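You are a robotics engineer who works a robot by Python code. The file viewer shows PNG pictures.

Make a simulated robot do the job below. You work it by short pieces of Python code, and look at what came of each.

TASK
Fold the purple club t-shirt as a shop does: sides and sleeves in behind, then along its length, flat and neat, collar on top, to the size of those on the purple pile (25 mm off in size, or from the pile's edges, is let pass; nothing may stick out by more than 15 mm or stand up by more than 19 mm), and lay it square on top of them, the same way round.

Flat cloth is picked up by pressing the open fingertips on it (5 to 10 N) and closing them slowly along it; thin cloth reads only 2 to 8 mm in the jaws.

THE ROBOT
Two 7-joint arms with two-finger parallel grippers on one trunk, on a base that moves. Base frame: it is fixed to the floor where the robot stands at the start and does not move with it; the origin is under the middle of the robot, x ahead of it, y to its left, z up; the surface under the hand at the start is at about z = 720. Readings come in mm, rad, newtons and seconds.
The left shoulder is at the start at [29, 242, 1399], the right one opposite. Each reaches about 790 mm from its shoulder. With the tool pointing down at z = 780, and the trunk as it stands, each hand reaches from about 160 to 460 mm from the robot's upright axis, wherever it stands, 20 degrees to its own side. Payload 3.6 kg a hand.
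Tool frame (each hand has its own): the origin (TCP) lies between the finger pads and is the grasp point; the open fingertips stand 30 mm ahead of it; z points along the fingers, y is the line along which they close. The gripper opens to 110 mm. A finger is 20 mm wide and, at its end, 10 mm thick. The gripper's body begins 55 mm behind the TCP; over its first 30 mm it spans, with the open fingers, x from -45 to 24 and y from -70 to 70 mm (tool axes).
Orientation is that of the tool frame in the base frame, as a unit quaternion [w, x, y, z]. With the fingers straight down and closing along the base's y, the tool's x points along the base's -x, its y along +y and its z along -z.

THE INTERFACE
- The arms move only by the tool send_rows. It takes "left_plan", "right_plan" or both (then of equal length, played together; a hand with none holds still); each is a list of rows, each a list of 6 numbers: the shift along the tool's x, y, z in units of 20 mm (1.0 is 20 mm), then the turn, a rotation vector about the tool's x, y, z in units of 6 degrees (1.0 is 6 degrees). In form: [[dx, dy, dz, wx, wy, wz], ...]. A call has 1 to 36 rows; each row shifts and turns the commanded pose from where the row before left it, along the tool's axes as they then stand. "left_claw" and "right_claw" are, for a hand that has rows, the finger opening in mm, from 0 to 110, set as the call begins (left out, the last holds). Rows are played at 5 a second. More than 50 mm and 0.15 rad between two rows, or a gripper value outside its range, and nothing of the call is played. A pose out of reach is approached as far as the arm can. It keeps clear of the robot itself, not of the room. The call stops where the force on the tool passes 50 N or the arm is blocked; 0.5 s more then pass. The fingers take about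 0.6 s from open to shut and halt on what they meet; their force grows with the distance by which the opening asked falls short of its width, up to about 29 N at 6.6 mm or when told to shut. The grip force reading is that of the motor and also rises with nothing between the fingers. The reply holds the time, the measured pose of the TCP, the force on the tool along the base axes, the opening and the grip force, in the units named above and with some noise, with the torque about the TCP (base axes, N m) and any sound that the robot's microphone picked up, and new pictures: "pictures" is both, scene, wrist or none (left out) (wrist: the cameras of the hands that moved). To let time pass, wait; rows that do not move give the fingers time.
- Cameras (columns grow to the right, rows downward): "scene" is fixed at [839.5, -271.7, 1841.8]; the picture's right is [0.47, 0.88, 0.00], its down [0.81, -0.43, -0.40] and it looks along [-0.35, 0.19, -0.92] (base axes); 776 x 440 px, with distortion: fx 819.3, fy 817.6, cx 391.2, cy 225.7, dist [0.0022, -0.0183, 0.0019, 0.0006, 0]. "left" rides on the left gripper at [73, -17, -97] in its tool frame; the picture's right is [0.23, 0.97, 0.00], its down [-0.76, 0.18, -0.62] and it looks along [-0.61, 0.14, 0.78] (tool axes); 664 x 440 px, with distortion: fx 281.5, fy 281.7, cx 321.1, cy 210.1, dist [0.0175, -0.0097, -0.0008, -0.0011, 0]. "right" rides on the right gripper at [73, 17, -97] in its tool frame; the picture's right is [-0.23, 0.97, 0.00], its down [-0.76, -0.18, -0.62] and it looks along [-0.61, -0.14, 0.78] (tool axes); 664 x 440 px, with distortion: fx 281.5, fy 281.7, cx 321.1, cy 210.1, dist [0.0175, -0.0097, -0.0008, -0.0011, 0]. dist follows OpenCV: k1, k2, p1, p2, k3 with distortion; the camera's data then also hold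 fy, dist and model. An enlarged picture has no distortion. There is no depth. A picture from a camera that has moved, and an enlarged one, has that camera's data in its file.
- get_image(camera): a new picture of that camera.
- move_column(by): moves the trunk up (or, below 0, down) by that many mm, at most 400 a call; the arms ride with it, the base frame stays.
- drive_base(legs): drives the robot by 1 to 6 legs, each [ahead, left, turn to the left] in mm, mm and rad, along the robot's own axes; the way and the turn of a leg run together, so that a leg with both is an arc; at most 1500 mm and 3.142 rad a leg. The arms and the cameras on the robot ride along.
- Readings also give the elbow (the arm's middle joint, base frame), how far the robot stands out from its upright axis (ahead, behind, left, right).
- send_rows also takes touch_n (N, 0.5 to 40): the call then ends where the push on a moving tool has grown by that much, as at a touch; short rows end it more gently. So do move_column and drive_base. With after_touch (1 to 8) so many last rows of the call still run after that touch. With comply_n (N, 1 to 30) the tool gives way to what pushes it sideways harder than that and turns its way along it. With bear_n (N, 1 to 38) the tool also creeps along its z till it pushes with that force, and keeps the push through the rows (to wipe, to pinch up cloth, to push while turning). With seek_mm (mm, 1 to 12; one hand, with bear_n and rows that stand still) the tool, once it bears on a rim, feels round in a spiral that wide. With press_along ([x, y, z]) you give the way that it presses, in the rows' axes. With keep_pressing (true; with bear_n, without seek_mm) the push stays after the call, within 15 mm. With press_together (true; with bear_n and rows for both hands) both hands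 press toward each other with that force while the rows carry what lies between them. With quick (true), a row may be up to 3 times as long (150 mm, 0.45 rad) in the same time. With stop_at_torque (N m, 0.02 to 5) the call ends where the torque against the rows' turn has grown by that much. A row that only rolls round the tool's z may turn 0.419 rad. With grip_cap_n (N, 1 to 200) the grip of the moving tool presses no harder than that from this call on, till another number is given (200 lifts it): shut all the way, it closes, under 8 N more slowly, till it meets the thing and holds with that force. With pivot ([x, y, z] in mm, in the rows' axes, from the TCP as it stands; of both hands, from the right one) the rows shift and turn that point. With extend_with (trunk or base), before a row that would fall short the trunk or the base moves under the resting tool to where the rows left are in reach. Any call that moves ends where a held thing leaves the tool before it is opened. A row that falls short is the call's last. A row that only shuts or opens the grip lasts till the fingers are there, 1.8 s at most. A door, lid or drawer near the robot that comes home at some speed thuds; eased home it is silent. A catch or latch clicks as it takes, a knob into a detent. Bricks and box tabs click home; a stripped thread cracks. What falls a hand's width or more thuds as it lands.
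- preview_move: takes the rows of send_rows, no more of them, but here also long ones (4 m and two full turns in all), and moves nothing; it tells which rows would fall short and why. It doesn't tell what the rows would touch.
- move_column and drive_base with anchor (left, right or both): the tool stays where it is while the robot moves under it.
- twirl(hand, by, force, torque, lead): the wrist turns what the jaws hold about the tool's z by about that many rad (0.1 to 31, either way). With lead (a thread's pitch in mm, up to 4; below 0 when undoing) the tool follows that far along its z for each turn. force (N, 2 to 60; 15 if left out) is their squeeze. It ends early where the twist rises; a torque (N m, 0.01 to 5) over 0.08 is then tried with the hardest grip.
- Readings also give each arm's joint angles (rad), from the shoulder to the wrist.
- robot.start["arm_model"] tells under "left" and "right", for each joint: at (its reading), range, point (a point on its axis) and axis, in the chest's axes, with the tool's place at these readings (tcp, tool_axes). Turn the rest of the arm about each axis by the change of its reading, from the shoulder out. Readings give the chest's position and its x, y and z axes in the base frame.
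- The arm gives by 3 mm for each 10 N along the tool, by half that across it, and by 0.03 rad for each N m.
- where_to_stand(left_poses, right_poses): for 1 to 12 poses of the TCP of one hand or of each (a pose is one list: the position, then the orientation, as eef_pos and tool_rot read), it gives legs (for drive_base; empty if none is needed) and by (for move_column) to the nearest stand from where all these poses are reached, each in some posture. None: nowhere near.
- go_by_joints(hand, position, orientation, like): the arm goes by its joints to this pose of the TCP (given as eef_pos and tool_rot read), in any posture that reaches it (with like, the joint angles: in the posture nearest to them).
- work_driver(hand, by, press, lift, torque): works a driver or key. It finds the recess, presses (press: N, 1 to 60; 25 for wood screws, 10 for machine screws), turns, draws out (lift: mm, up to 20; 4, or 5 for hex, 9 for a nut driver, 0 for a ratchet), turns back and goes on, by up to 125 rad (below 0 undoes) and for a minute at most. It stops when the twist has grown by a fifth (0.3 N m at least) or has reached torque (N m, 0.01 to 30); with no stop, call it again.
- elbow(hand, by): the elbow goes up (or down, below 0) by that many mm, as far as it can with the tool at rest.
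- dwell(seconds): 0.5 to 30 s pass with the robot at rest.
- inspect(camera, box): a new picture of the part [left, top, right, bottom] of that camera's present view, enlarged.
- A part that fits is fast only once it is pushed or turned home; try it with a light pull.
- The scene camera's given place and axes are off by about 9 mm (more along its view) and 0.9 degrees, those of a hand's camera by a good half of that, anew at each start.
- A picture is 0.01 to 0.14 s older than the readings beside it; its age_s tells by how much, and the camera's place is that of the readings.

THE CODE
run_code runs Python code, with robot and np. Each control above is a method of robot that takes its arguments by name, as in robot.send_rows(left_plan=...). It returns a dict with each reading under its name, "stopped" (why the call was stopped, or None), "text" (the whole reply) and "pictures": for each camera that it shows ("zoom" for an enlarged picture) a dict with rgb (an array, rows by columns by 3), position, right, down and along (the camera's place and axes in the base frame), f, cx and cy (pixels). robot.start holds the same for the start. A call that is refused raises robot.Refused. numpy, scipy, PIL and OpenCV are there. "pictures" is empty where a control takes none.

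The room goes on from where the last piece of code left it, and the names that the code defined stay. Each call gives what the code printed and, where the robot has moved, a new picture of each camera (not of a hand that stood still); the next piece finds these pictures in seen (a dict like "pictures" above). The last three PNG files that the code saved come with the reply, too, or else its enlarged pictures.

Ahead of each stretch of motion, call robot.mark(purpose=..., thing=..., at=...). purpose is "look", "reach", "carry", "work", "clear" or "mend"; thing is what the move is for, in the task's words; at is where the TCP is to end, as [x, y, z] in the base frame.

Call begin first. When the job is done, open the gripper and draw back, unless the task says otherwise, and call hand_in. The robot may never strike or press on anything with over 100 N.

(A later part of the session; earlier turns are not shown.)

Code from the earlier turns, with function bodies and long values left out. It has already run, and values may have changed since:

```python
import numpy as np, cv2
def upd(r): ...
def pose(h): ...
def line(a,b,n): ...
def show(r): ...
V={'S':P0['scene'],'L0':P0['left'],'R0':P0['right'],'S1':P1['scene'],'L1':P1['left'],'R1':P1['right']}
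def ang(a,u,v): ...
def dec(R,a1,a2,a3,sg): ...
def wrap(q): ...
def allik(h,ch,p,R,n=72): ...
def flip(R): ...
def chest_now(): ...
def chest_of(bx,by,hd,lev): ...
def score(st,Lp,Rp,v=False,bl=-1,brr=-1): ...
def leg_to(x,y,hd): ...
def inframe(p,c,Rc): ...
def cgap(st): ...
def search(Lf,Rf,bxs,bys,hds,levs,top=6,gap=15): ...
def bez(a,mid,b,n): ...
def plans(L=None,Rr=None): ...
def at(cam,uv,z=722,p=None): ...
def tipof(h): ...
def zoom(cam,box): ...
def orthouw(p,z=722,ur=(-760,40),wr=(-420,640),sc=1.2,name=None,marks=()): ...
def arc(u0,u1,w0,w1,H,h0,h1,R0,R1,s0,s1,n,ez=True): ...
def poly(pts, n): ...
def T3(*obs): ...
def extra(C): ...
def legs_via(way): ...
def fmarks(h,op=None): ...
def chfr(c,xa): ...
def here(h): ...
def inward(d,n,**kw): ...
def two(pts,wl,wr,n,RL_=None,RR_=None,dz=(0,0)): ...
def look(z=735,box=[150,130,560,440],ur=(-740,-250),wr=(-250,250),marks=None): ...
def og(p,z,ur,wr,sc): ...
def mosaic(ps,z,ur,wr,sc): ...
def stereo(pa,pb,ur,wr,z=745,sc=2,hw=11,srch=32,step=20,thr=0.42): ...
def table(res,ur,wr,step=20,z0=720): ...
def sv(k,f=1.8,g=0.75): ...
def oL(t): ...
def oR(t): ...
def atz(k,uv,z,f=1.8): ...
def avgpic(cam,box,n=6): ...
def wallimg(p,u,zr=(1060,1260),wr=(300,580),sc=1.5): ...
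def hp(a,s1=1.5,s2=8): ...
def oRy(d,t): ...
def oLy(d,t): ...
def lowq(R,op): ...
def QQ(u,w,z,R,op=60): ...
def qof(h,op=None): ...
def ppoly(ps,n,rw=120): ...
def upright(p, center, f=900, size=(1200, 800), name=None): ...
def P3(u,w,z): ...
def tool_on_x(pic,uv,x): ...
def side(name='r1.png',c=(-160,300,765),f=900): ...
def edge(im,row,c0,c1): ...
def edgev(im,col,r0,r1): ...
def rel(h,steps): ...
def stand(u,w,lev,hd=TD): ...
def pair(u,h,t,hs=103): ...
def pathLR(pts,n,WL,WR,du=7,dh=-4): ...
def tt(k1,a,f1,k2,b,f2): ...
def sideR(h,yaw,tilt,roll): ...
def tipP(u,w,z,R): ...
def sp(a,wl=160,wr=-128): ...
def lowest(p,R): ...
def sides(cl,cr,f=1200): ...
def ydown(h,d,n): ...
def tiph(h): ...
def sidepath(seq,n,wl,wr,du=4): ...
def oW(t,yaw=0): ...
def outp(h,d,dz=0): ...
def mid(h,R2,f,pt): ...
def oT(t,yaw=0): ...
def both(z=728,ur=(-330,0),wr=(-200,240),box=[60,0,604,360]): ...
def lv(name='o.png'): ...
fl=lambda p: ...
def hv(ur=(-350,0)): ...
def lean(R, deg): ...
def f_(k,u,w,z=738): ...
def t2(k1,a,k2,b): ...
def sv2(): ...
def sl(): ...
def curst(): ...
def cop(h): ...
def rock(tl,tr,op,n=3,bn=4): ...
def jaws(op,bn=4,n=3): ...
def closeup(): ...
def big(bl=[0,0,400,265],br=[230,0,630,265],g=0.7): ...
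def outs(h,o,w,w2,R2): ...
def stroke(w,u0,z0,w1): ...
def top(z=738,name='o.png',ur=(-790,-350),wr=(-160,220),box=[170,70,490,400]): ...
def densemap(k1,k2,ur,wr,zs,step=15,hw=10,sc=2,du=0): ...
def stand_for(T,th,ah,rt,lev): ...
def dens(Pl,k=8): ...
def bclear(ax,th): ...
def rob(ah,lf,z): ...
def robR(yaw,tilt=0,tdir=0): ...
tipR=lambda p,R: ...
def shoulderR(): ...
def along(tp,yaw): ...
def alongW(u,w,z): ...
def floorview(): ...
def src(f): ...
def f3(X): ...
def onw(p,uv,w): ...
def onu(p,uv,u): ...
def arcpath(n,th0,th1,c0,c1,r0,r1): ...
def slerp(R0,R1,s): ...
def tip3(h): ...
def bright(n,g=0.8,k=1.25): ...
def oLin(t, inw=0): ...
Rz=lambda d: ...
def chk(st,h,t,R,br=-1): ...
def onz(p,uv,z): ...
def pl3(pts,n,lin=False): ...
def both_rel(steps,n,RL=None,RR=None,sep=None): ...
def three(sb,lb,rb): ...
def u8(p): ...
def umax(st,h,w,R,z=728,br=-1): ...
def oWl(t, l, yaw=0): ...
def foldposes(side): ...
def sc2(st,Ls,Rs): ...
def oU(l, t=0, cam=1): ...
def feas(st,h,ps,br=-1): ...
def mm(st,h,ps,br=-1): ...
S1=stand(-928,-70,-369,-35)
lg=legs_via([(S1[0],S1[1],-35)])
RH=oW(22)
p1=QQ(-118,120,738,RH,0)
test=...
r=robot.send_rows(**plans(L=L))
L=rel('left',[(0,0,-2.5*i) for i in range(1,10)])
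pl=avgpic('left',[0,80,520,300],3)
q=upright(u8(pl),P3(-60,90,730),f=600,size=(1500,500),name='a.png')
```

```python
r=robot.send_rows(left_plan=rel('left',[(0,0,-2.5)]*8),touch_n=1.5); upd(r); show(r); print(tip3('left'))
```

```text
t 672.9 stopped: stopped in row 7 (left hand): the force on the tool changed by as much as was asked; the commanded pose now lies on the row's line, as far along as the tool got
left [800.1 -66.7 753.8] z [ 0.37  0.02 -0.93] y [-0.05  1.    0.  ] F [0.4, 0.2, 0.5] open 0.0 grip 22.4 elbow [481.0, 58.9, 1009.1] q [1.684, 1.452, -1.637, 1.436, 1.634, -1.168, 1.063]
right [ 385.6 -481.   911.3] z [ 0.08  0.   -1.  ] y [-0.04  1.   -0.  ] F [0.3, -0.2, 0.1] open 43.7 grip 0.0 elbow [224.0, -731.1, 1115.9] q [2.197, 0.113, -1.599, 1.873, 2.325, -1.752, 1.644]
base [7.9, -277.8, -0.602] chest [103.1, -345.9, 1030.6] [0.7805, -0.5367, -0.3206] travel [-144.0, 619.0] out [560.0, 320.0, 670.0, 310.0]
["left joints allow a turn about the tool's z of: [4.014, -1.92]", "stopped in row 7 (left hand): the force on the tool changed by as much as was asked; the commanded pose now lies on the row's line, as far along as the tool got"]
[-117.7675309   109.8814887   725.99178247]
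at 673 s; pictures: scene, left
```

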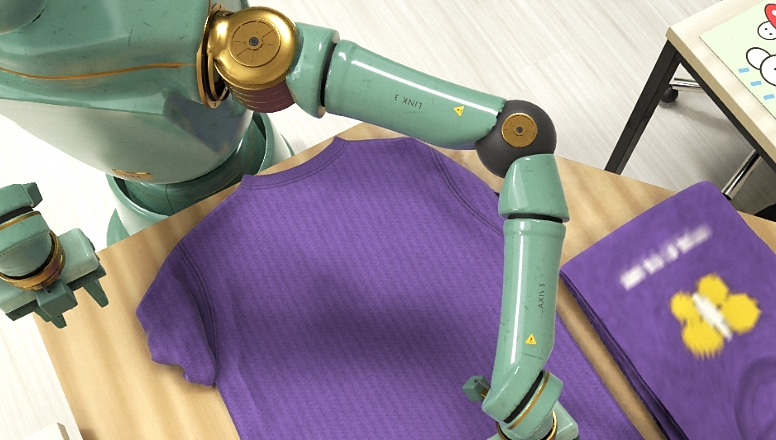

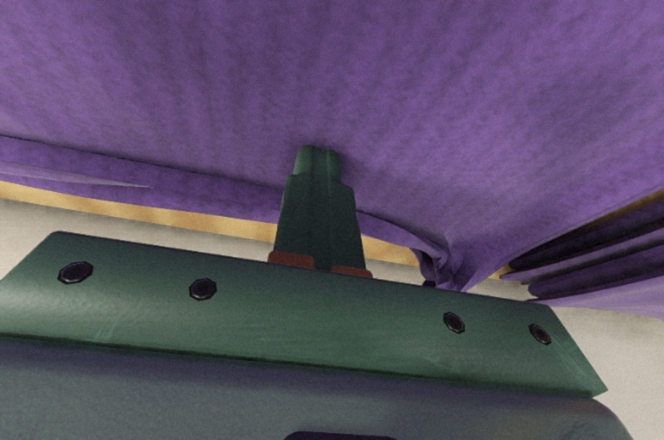

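```python
t0=tip3('left')
pts,_=pl3([t0,t0+[4,0,4],[-32,110,730]],10)
L=[tipP(*p,RH) for p in pts]
robot.mark(purpose="mend",thing="hem of the purple t-shirt, smooth it",at=[float(x) for x in L[-1][0]])
r=robot.send_rows(**plans(L=L)); upd(r); show(r); print(tip3('left'))
def hemview(name='a.png',c=None,f=600):
    pl=avgpic('left',[0,0,664,300],3); V['l3']=pl
    t=tip3('left')
    q=upright(u8(pl),P3(t[0]-20,t[1],730) if c is None else P3(*c),f=f,size=(1500,600),name=name); V['l3u']=q; bright(name,0.8,1.2)
hemview(f=450)
```

```text
t 675.3 stopped: None
left [885.6 -64.  756.9] z [ 0.37  0.02 -0.93] y [-0.05  1.    0.  ] F [0.2, 0.1, 0.0] open 0.0 grip 22.6 elbow [534.0, -19.1, 990.0] q [1.67, 1.145, -1.553, 0.82, 1.817, -1.185, 0.695]
right [ 385.9 -481.1  911.3] z [ 0.08  0.   -1.  ] y [-0.04  1.   -0.  ] F [0.3, -0.3, -0.1] open 43.7 grip 0.0 elbow [224.0, -730.9, 1116.7] q [2.197, 0.113, -1.599, 1.873, 2.325, -1.752, 1.646]
base [7.9, -277.8, -0.602] chest [103.3, -345.9, 1030.6] [0.7804, -0.5367, -0.3208] travel [-144.0, 619.0] out [630.0, 320.0, 720.0, 310.0]
["left joints allow a turn about the tool's z of: [3.665, -2.269]"]
[-32.35012498 108.9262357  729.04357246]
at 676 s; pictures: scene, left, a.png
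```

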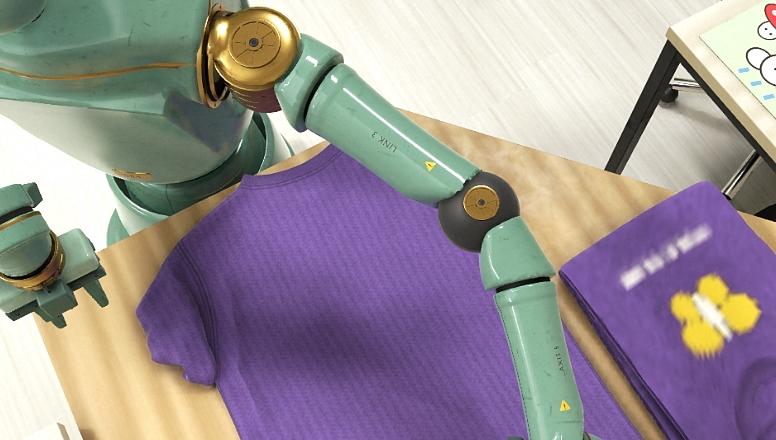

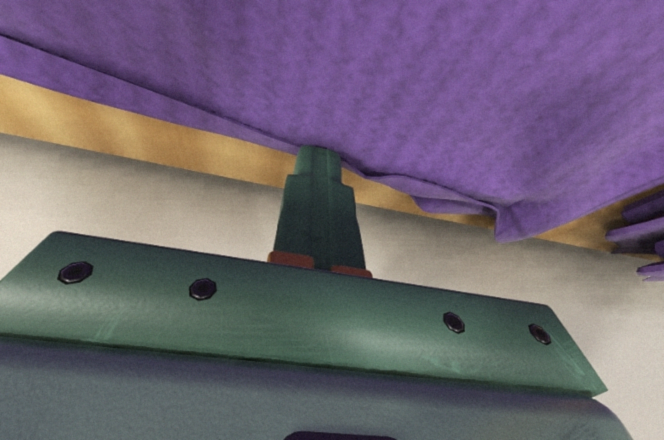

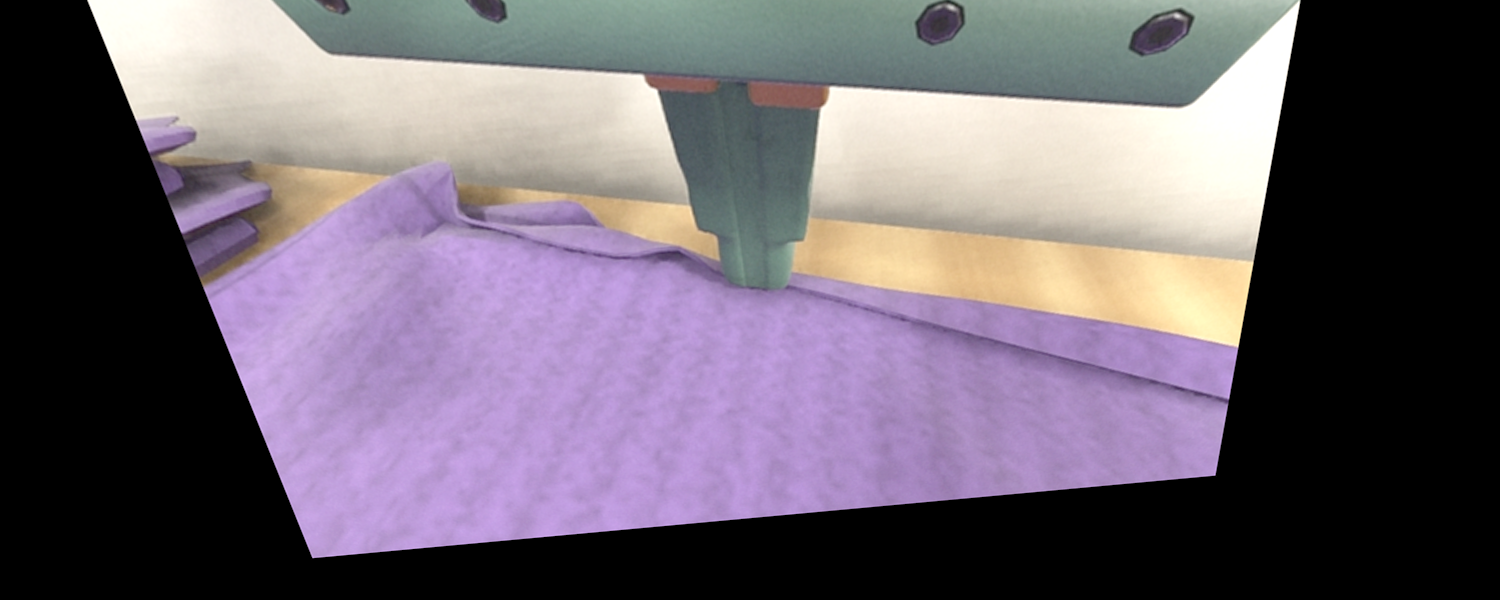

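```python
orthouw(u8(V['l3']),z=727,ur=(-160,40),wr=(-60,300),sc=3.6,name='b.png'); bright('b.png',0.8,1.2)
pl=avgpic('left',[200,90,540,260],4)
q=upright(u8(pl),P3(-40,165,730),f=1100,size=(1500,600),name='a.png'); bright('a.png',0.8,1.2)
```

```text
at 676 s; pictures: b.png, a.png
```

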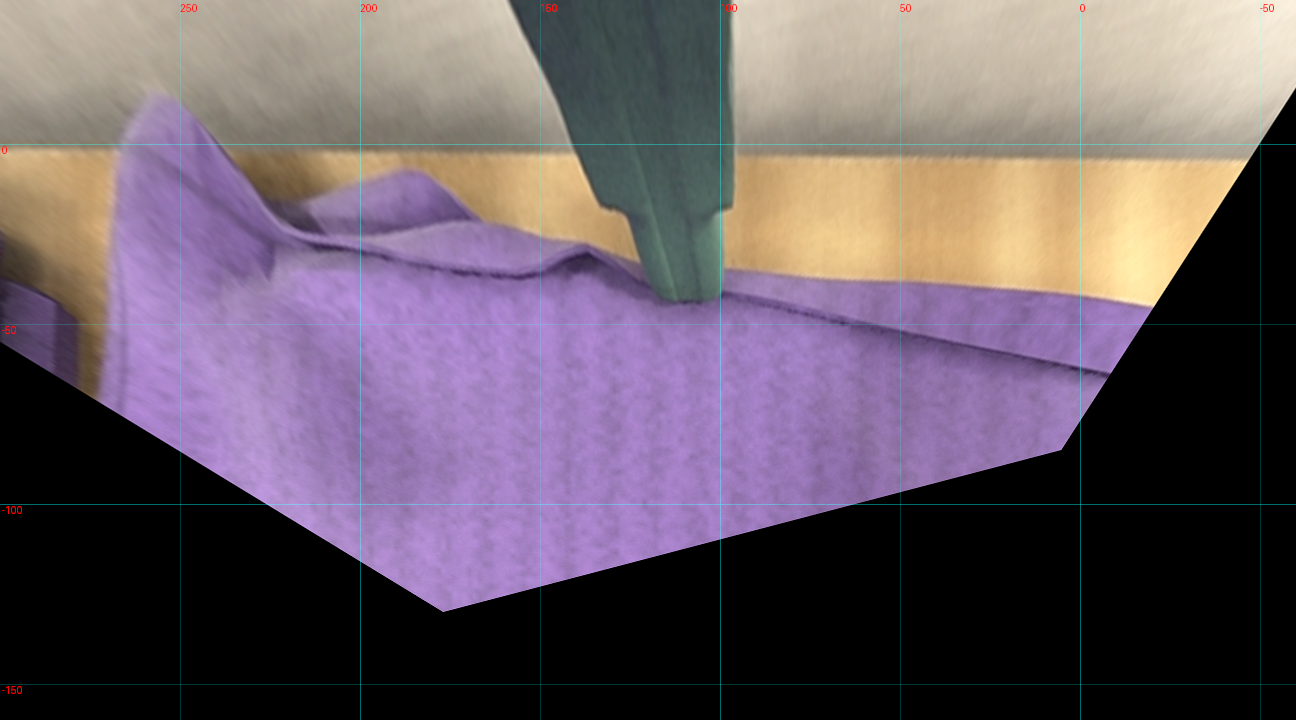

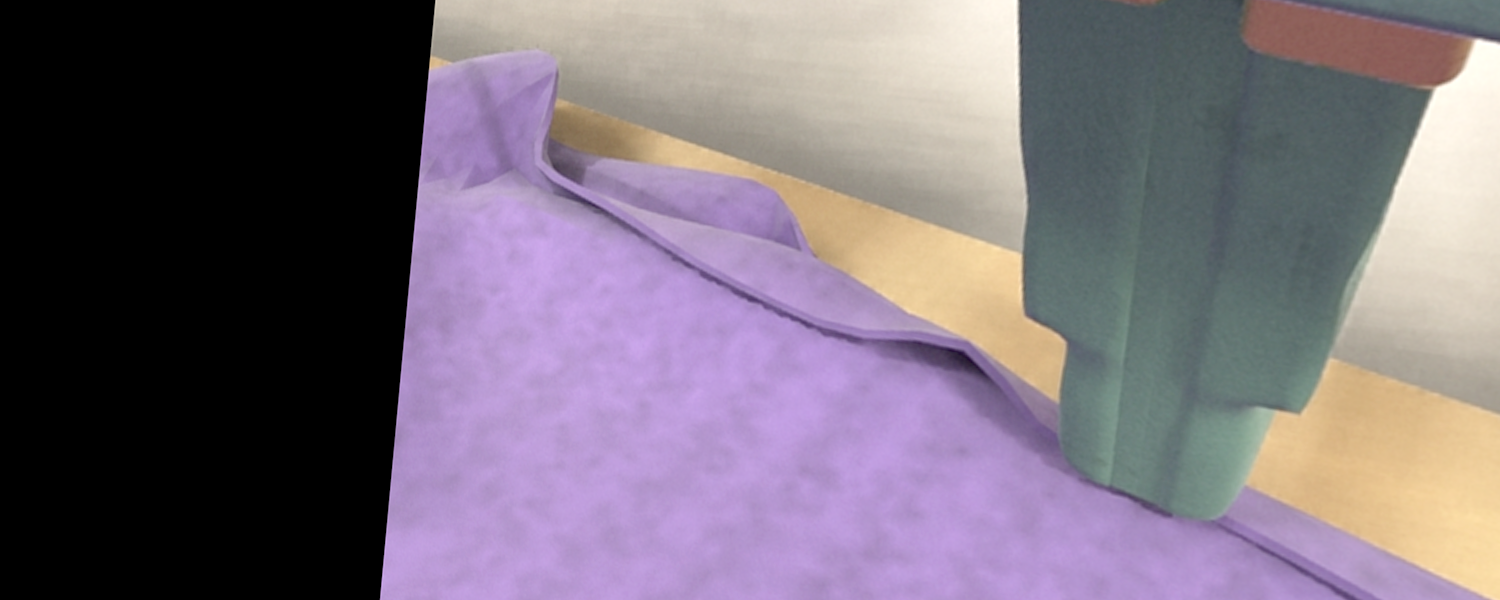

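```python
t0=tip3('left')
pts=[[-24,110,730],[-14,110,730],[-14,112,736],[-24,114,737],[-27,118,731]]
pp,_=pl3([[-27,118,731],[-27,250,731]],9)
pts+=pp.tolist()+[[-27,253,742],[-35,240,760],[-42,200,765]]
L=[tipP(*p,RH) for p in pts]
a=plans(L=L); pv=robot.preview_move(**a)['text']; print(pv)
if pv.startswith('every'):
    robot.mark(purpose="mend",thing="hem of the purple t-shirt, smooth it",at=[float(x) for x in L[-4][0]])
    r=robot.send_rows(**a); upd(r); show(r); print(tip3('left'))
    hemview(f=500,c=(-50,180,730))
    orthouw(u8(V['l3']),z=727,ur=(-160,40),wr=(-20,340),sc=3.6,name='b.png'); bright('b.png',0.8,1.2)
```

```text
left hand would fall short: row 13 (row 13: the arm is stretched; short by 14.0 mm and 0.0 rad; another posture of the arm reaches the last pose; with extend_with the robot looks for a place from which the rows are in reach)
at 676 s; pictures: scene
```

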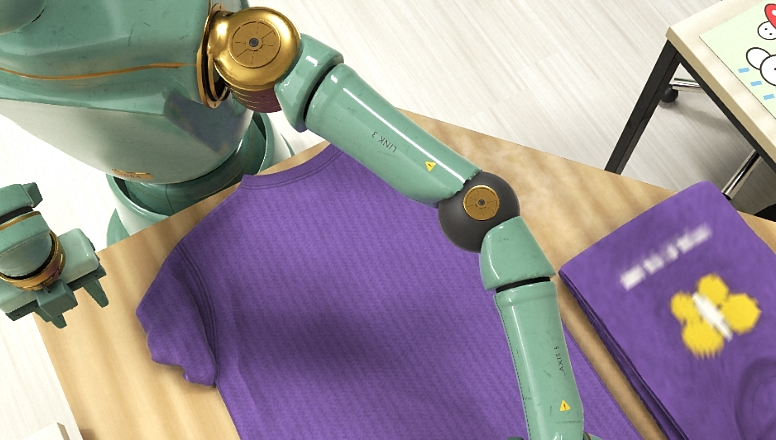

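```python
def lowz(R,op=0):
    # how far the lowest fingertip edge lies under the tip centre
    return 10*abs(R[2,0])+(op/2+10)*abs(R[2,1])
def tipL(u,w,zl,R,op=0): return tipP(u,w,zl+lowz(R,op),R)
RH2=oWl(30,14)
L=[tipL(-24,110,726.3,RH),tipL(-14,110,726.3,RH),tipL(-14,112,732,RH),tipL(-24,114,733,RH),tipL(-27,118,727,RH)]
pp,us=pl3([[-27,118,727],[-28,250,727]],9)
L+=[tipL(*p,slerp(RH,RH2,s)) for p,s in zip(pp,us)]
L+=[tipL(-29,253,740,RH2),tipL(-38,236,758,RH2),tipL(-45,200,765,slerp(RH2,RH,0.5))]
a=plans(L=L); pv=robot.preview_move(**a)['text']; print(pv,lowest(*L[-4]))
if pv.startswith('every'):
    robot.mark(purpose="mend",thing="hem of the purple t-shirt, smooth it",at=[float(x) for x in L[-4][0]])
    r=robot.send_rows(**a); upd(r); show(r); print(tip3('left'))
    hemview(f=500,c=(-50,180,730))
    orthouw(u8(V['l3']),z=727,ur=(-160,40),wr=(-20,340),sc=3.6,name='b.png'); bright('b.png',0.8,1.2)
```

```text
every row is in reach [[-91.0, 167.0, 777.0], [-106.0, 161.0, 802.0]]
t 679.5 stopped: None
left [866.9  24.3 797.6] z [ 0.44  0.12 -0.89] y [-0.03  0.99  0.12] F [0.7, 0.1, -0.1] open 0.0 grip 23.0 elbow [499.1, 39.0, 1011.2] q [1.742, 1.368, -1.587, 1.002, 1.696, -1.182, 0.654]
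right [ 385.8 -480.8  911.3] z [ 0.08  0.   -1.  ] y [-0.04  1.   -0.  ] F [0.3, -0.1, 0.0] open 43.7 grip 0.1 elbow [223.8, -730.8, 1116.1] q [2.196, 0.113, -1.6, 1.873, 2.325, -1.751, 1.644]
base [7.9, -277.8, -0.602] chest [103.0, -345.6, 1031.0] [0.7806, -0.5368, -0.32] travel [-144.0, 619.0] out [570.0, 320.0, 780.0, 310.0]
["left joints allow a turn about the tool's z of: [3.665, -2.269]"]
[-45.07098562 200.94082335 770.89617237]
at 679 s; pictures: scene, left, a.png, b.png
```

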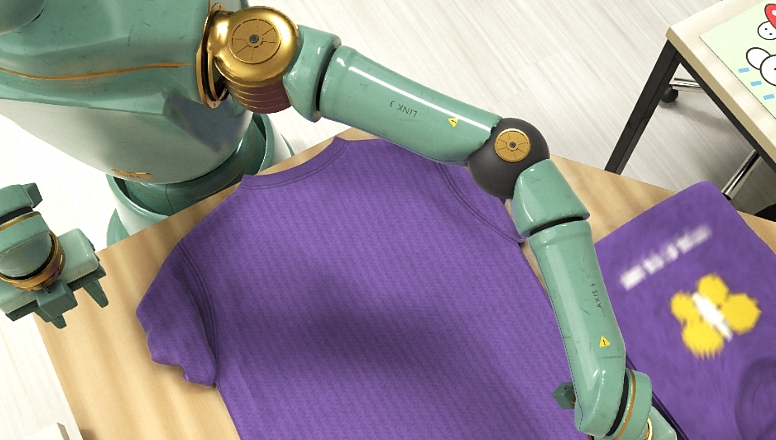

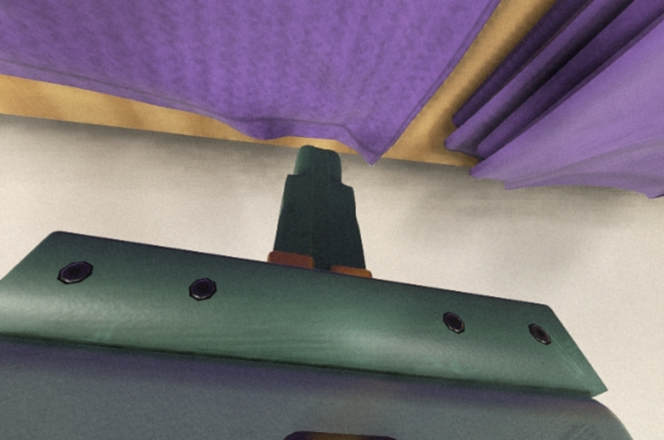

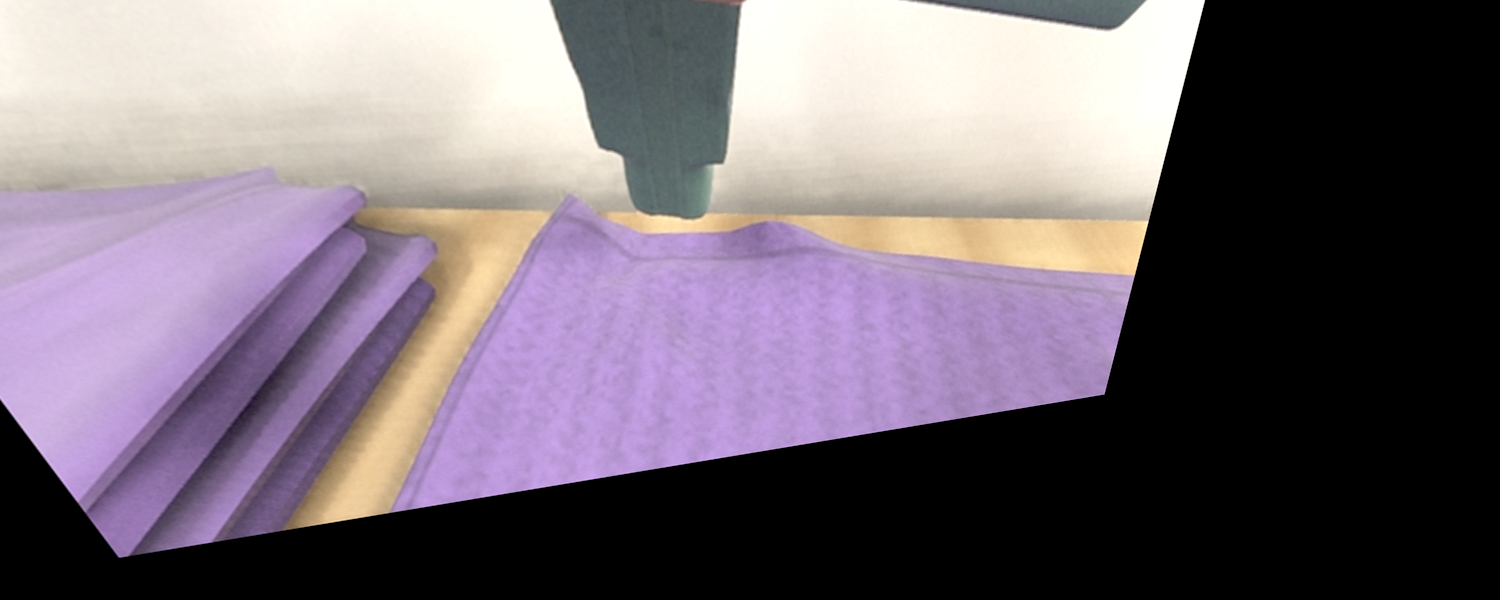

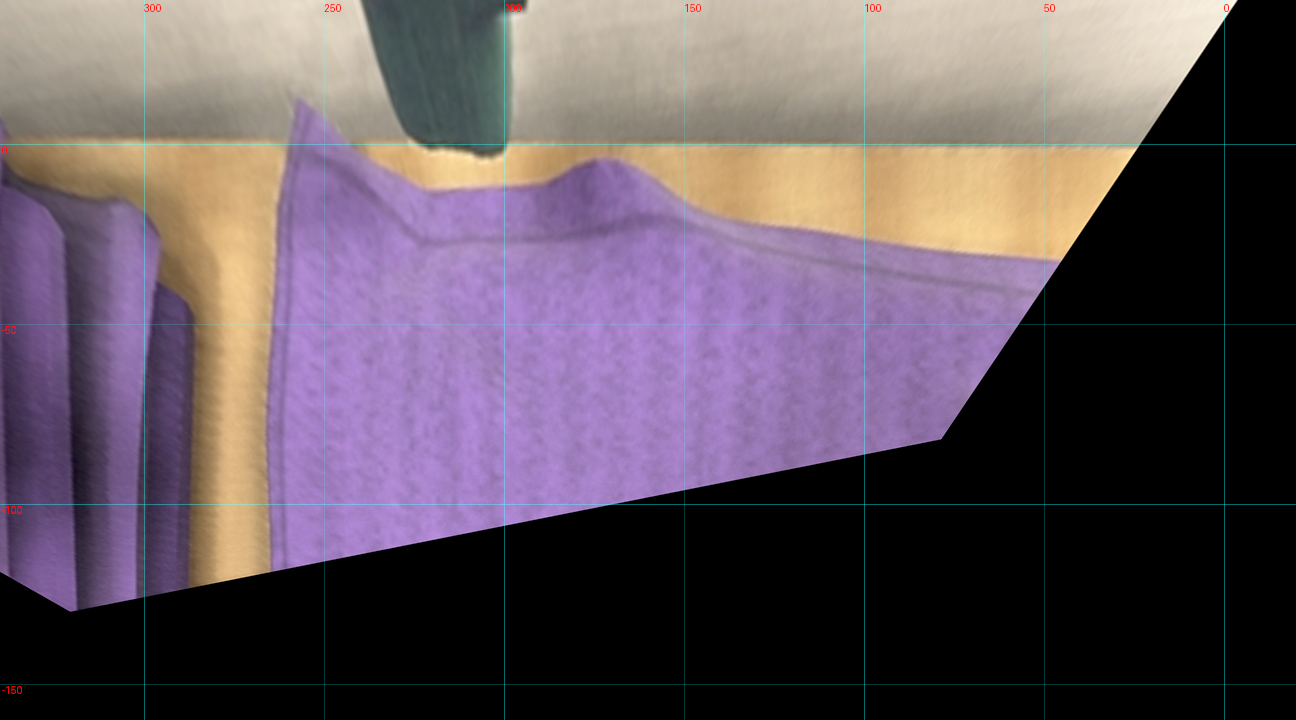

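```python
p1=tipP(-85,-40,790,oW(24))
L=line(pose('left'),p1,9)
a=plans(L=L); pv=robot.preview_move(**a)['text']; print(pv)
if pv.startswith('every'):
    robot.mark(purpose="mend",thing="hem of the purple t-shirt, smooth it",at=[float(x) for x in p1[0]])
    r=robot.send_rows(**a); upd(r); show(r); print(tip3('left'))
    hemview(f=550,c=(-50,-40,730))
    orthouw(u8(V['l3']),z=727,ur=(-160,40),wr=(-250,200),sc=3.0,name='b.png'); bright('b.png',0.8,1.2)
```

```text
every row is in reach
t 681.6 stopped: None
left [ 840.1 -215.6  817.8] z [ 0.4   0.02 -0.91] y [-0.05  1.    0.  ] F [0.4, 0.2, -0.1] open 0.0 grip 22.8 elbow [541.9, -33.0, 1013.9] q [1.831, 1.101, -1.583, 1.304, 1.653, -1.463, 1.34]
right [ 385.8 -481.2  911.3] z [ 0.08  0.   -1.  ] y [-0.04  1.   -0.  ] F [0.2, -0.1, 0.1] open 43.7 grip 0.1 elbow [224.0, -731.1, 1117.1] q [2.196, 0.113, -1.6, 1.873, 2.323, -1.751, 1.644]
base [7.9, -277.8, -0.602] chest [103.3, -346.1, 1031.5] [0.7807, -0.5368, -0.32] travel [-144.0, 619.0] out [680.0, 320.0, 570.0, 310.0]
["left joints allow a turn about the tool's z of: [4.363, -1.571]"]
[-83.32165336 -40.49216456 790.35049512]
at 682 s; pictures: scene, left, a.png, b.png
```

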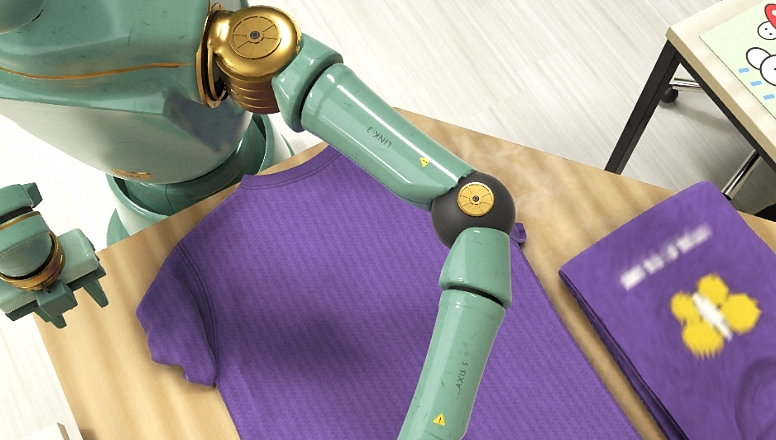

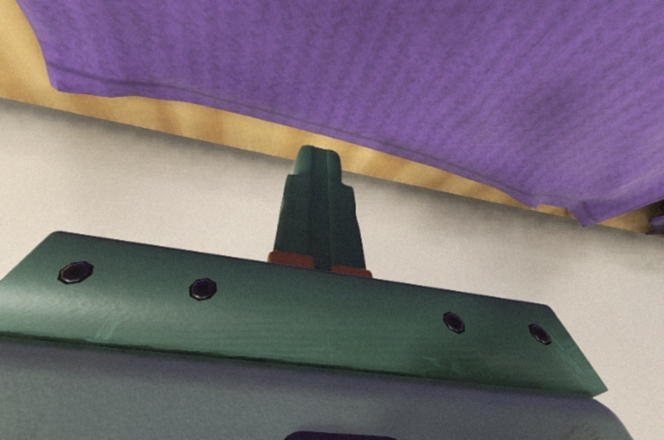

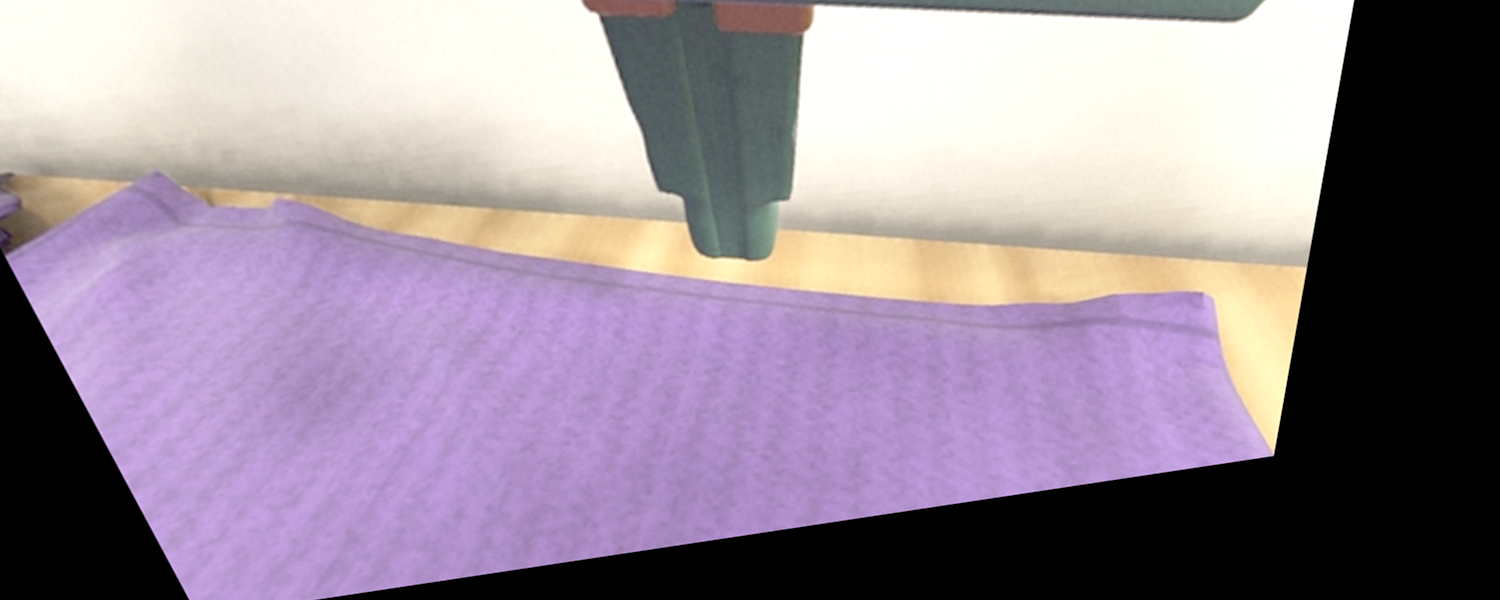

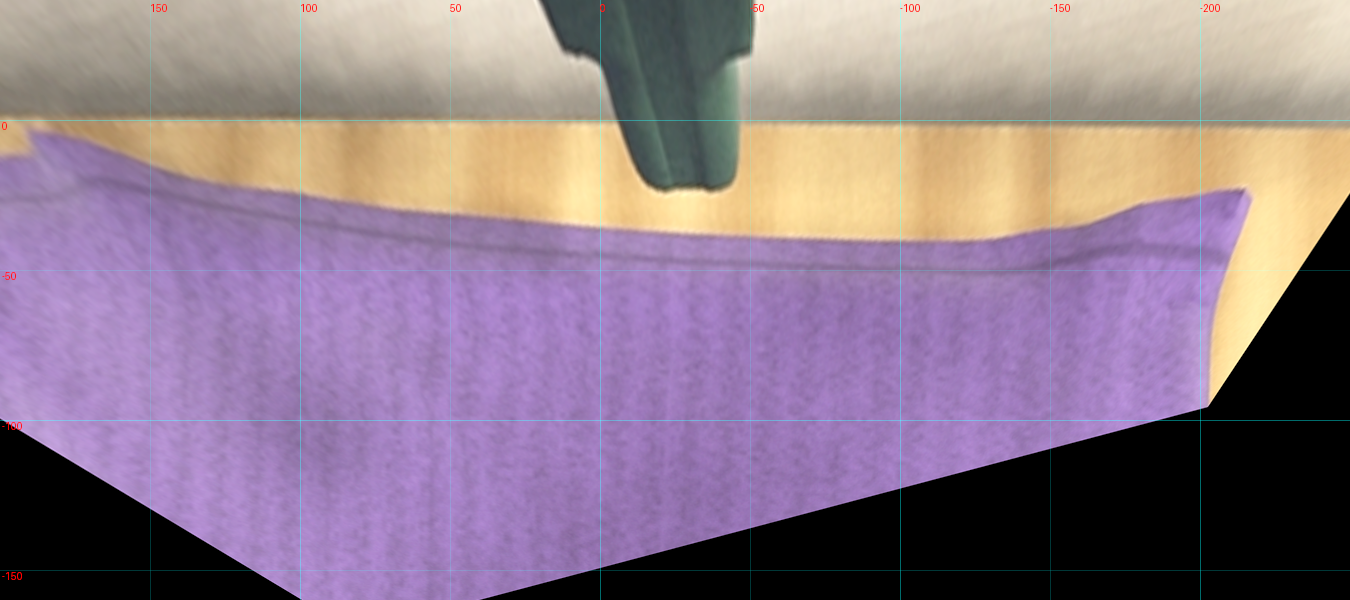

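```python
Ra=oWl(27,6); Rb=oWl(36,-10)
pp,us=pl3([[-22,200,727],[-27,110,727],[-37,0,727],[-41,-120,727],[-40,-185,727]],20,lin=True)
L=ppoly([pose('left'),tipL(-30,185,760,Ra),tipL(-22,203,740,Ra),tipL(-22,202,727,Ra)],10)
L+=[tipL(*p,slerp(Ra,Rb,s)) for p,s in zip(pp,us)]
L+=[tipL(-44,-192,738,Rb),tipL(-65,-200,760,oWl(35,-6)),tipL(-85,-205,775,oWl(34,-2))]
a=plans(L=L); pv=robot.preview_move(**a)['text']; print(pv,len(L),lowest(*L[-4]))
print(np.linalg.norm(np.array(a['left_plan'])[:,:3],axis=1).max())
```

```text
every row is in reach 33 [[-109.0, -107.0, 776.0], [-127.0, -102.0, 800.0]]
1.6823670991501325
at 682 s; pictures: scene
```

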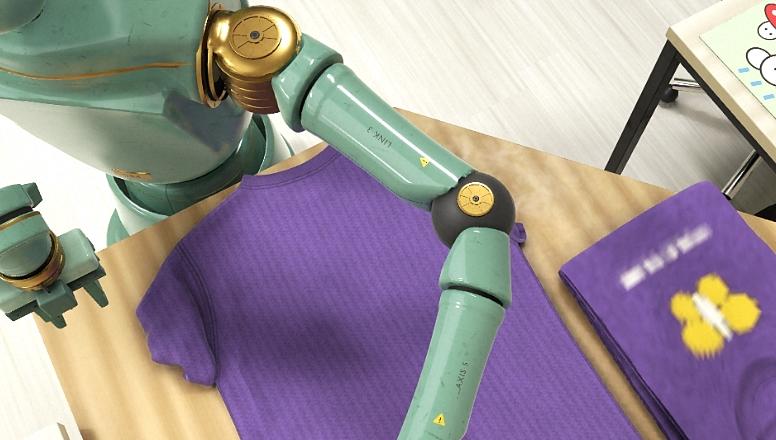

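```python
LL=L
robot.mark(purpose="mend",thing="hem of the purple t-shirt, smooth it",at=[float(x) for x in LL[16][0]])
r=robot.send_rows(**plans(L=LL[:17])); upd(r); show(r); print(tip3('left'))
hemview(f=500,c=(-50,110,730))
orthouw(u8(V['l3']),z=727,ur=(-160,40),wr=(-60,300),sc=3.6,name='b.png'); bright('b.png',0.8,1.2)
```

```text
t 685.3 stopped: None
left [ 884.5 -108.5  757.6] z [ 0.5   0.03 -0.86] y [-0.05  1.    0.  ] F [0.6, 0.1, 0.0] open 0.0 grip 22.8 elbow [528.0, -7.1, 990.1] q [1.656, 1.189, -1.573, 1.08, 1.538, -1.049, 0.979]
right [ 385.8 -481.1  911.3] z [ 0.08  0.   -1.  ] y [-0.04  1.   -0.  ] F [0.2, 0.1, 0.0] open 43.7 grip 0.1 elbow [225.0, -731.1, 1116.0] q [2.197, 0.113, -1.599, 1.873, 2.325, -1.752, 1.646]
base [7.9, -277.8, -0.602] chest [103.5, -346.2, 1030.5] [0.7804, -0.5367, -0.3208] travel [-144.0, 619.0] out [650.0, 320.0, 680.0, 310.0]
["left joints allow a turn about the tool's z of: [3.84, -1.92]"]
[-31.36492484  64.63891105 731.69115728]
at 685 s; pictures: scene, left, a.png, b.png
```

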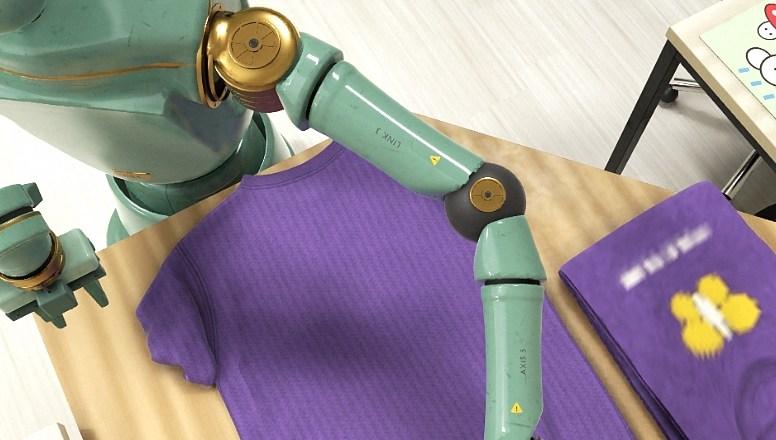

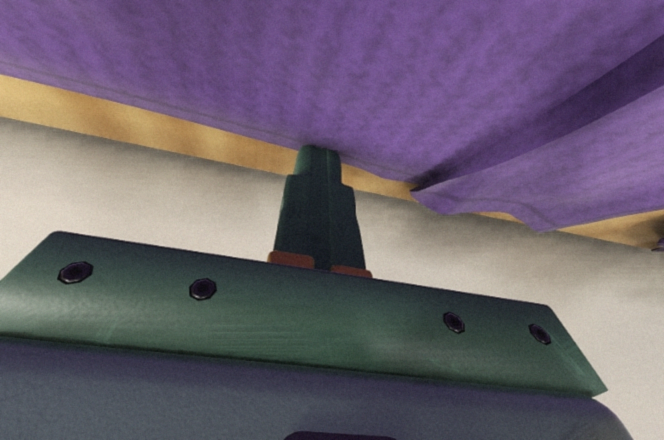

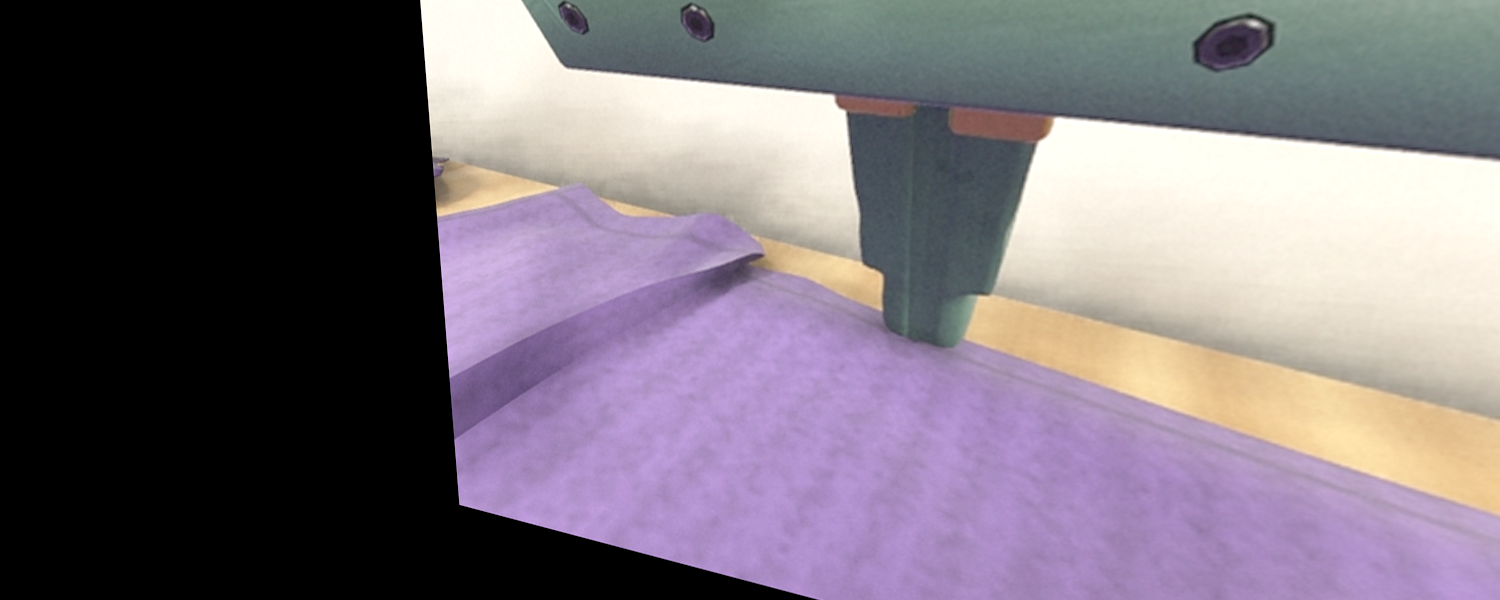

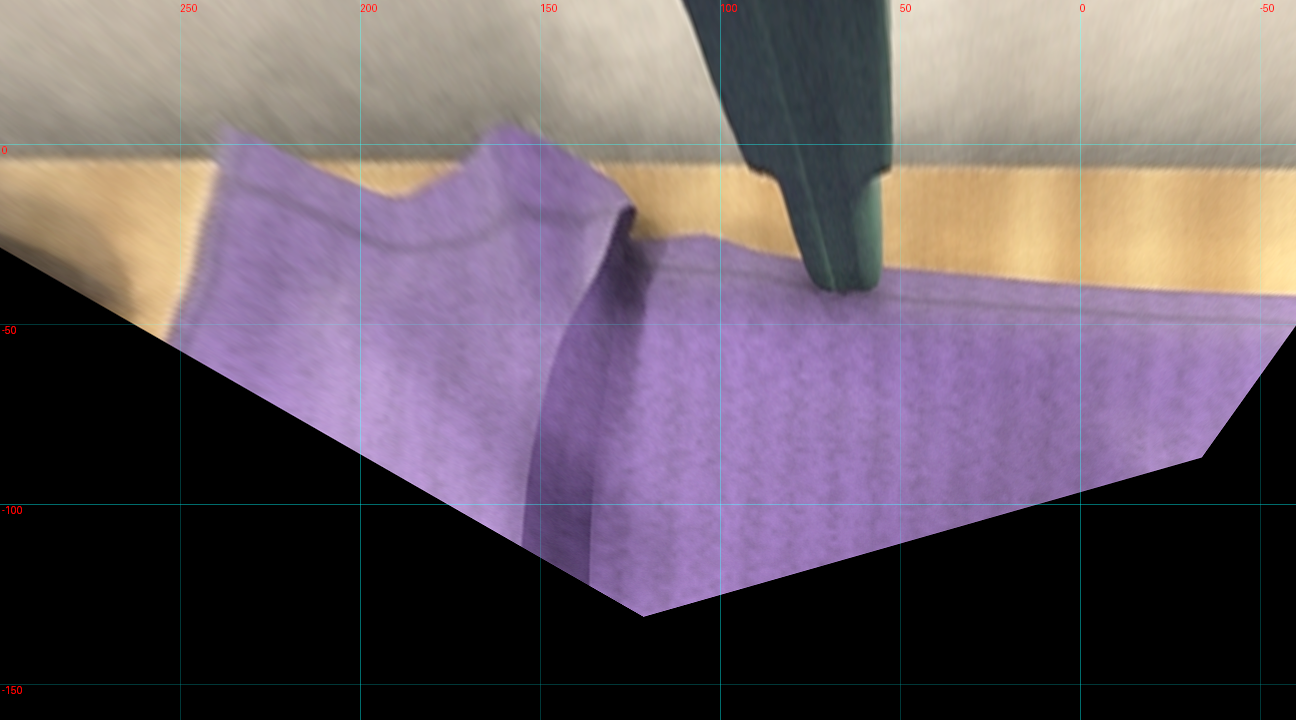

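```python
Ra=oWl(28,8)
t0=tip3('left')
L=ppoly([pose('left'),tipL(t0[0],t0[1],765,pose('left')[1]),tipL(-50,190,768,Ra),tipL(-55,212,745,Ra),tipL(-55,212,731,Ra)],11)
a=plans(L=L); pv=robot.preview_move(**a)['text']; print(pv)
robot.mark(purpose="mend",thing="left hem corner of the purple t-shirt",at=[float(x) for x in L[-1][0]])
r=robot.send_rows(**a); upd(r)
r=robot.send_rows(left_plan=rel('left',[(0,0,-2)]*7),touch_n=1.5); upd(r); show(r); print(tip3('left'))
hemview(f=500,c=(-70,200,730))
orthouw(u8(V['l3']),z=727,ur=(-160,40),wr=(-20,340),sc=3.6,name='b.png'); bright('b.png',0.8,1.2)
```

```text
every row is in reach
t 689.9 stopped: stopped in row 7 (left hand): the force on the tool changed by as much as was asked; the commanded pose now lies on the row's line, as far along as the tool got
left [855.6  34.4 753.2] z [ 0.47  0.14 -0.87] y [-0.04  0.99  0.14] F [0.7, 0.1, 0.7] open 0.0 grip 22.7 elbow [492.1, 47.0, 1001.0] q [1.604, 1.395, -1.597, 1.054, 1.616, -1.0, 0.686]
right [ 385.7 -481.1  911.3] z [ 0.08  0.   -1.  ] y [-0.04  1.   -0.  ] F [0.2, -0.1, -0.1] open 43.7 grip 0.2 elbow [224.2, -731.2, 1116.9] q [2.192, 0.113, -1.6, 1.873, 2.321, -1.751, 1.644]
base [7.9, -277.8, -0.602] chest [102.9, -345.7, 1031.6] [0.7808, -0.537, -0.3193] travel [-145.0, 618.0] out [550.0, 320.0, 780.0, 310.0]
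["left joints allow a turn about the tool's z of: [3.665, -2.269]", "stopped in row 7 (left hand): the force on the tool changed by as much as was asked; the commanded pose now lies on the row's line, as far along as the tool got"]
[-55.10840051 212.08792394 726.9947426 ]
at 690 s; pictures: scene, left, a.png, b.png
```

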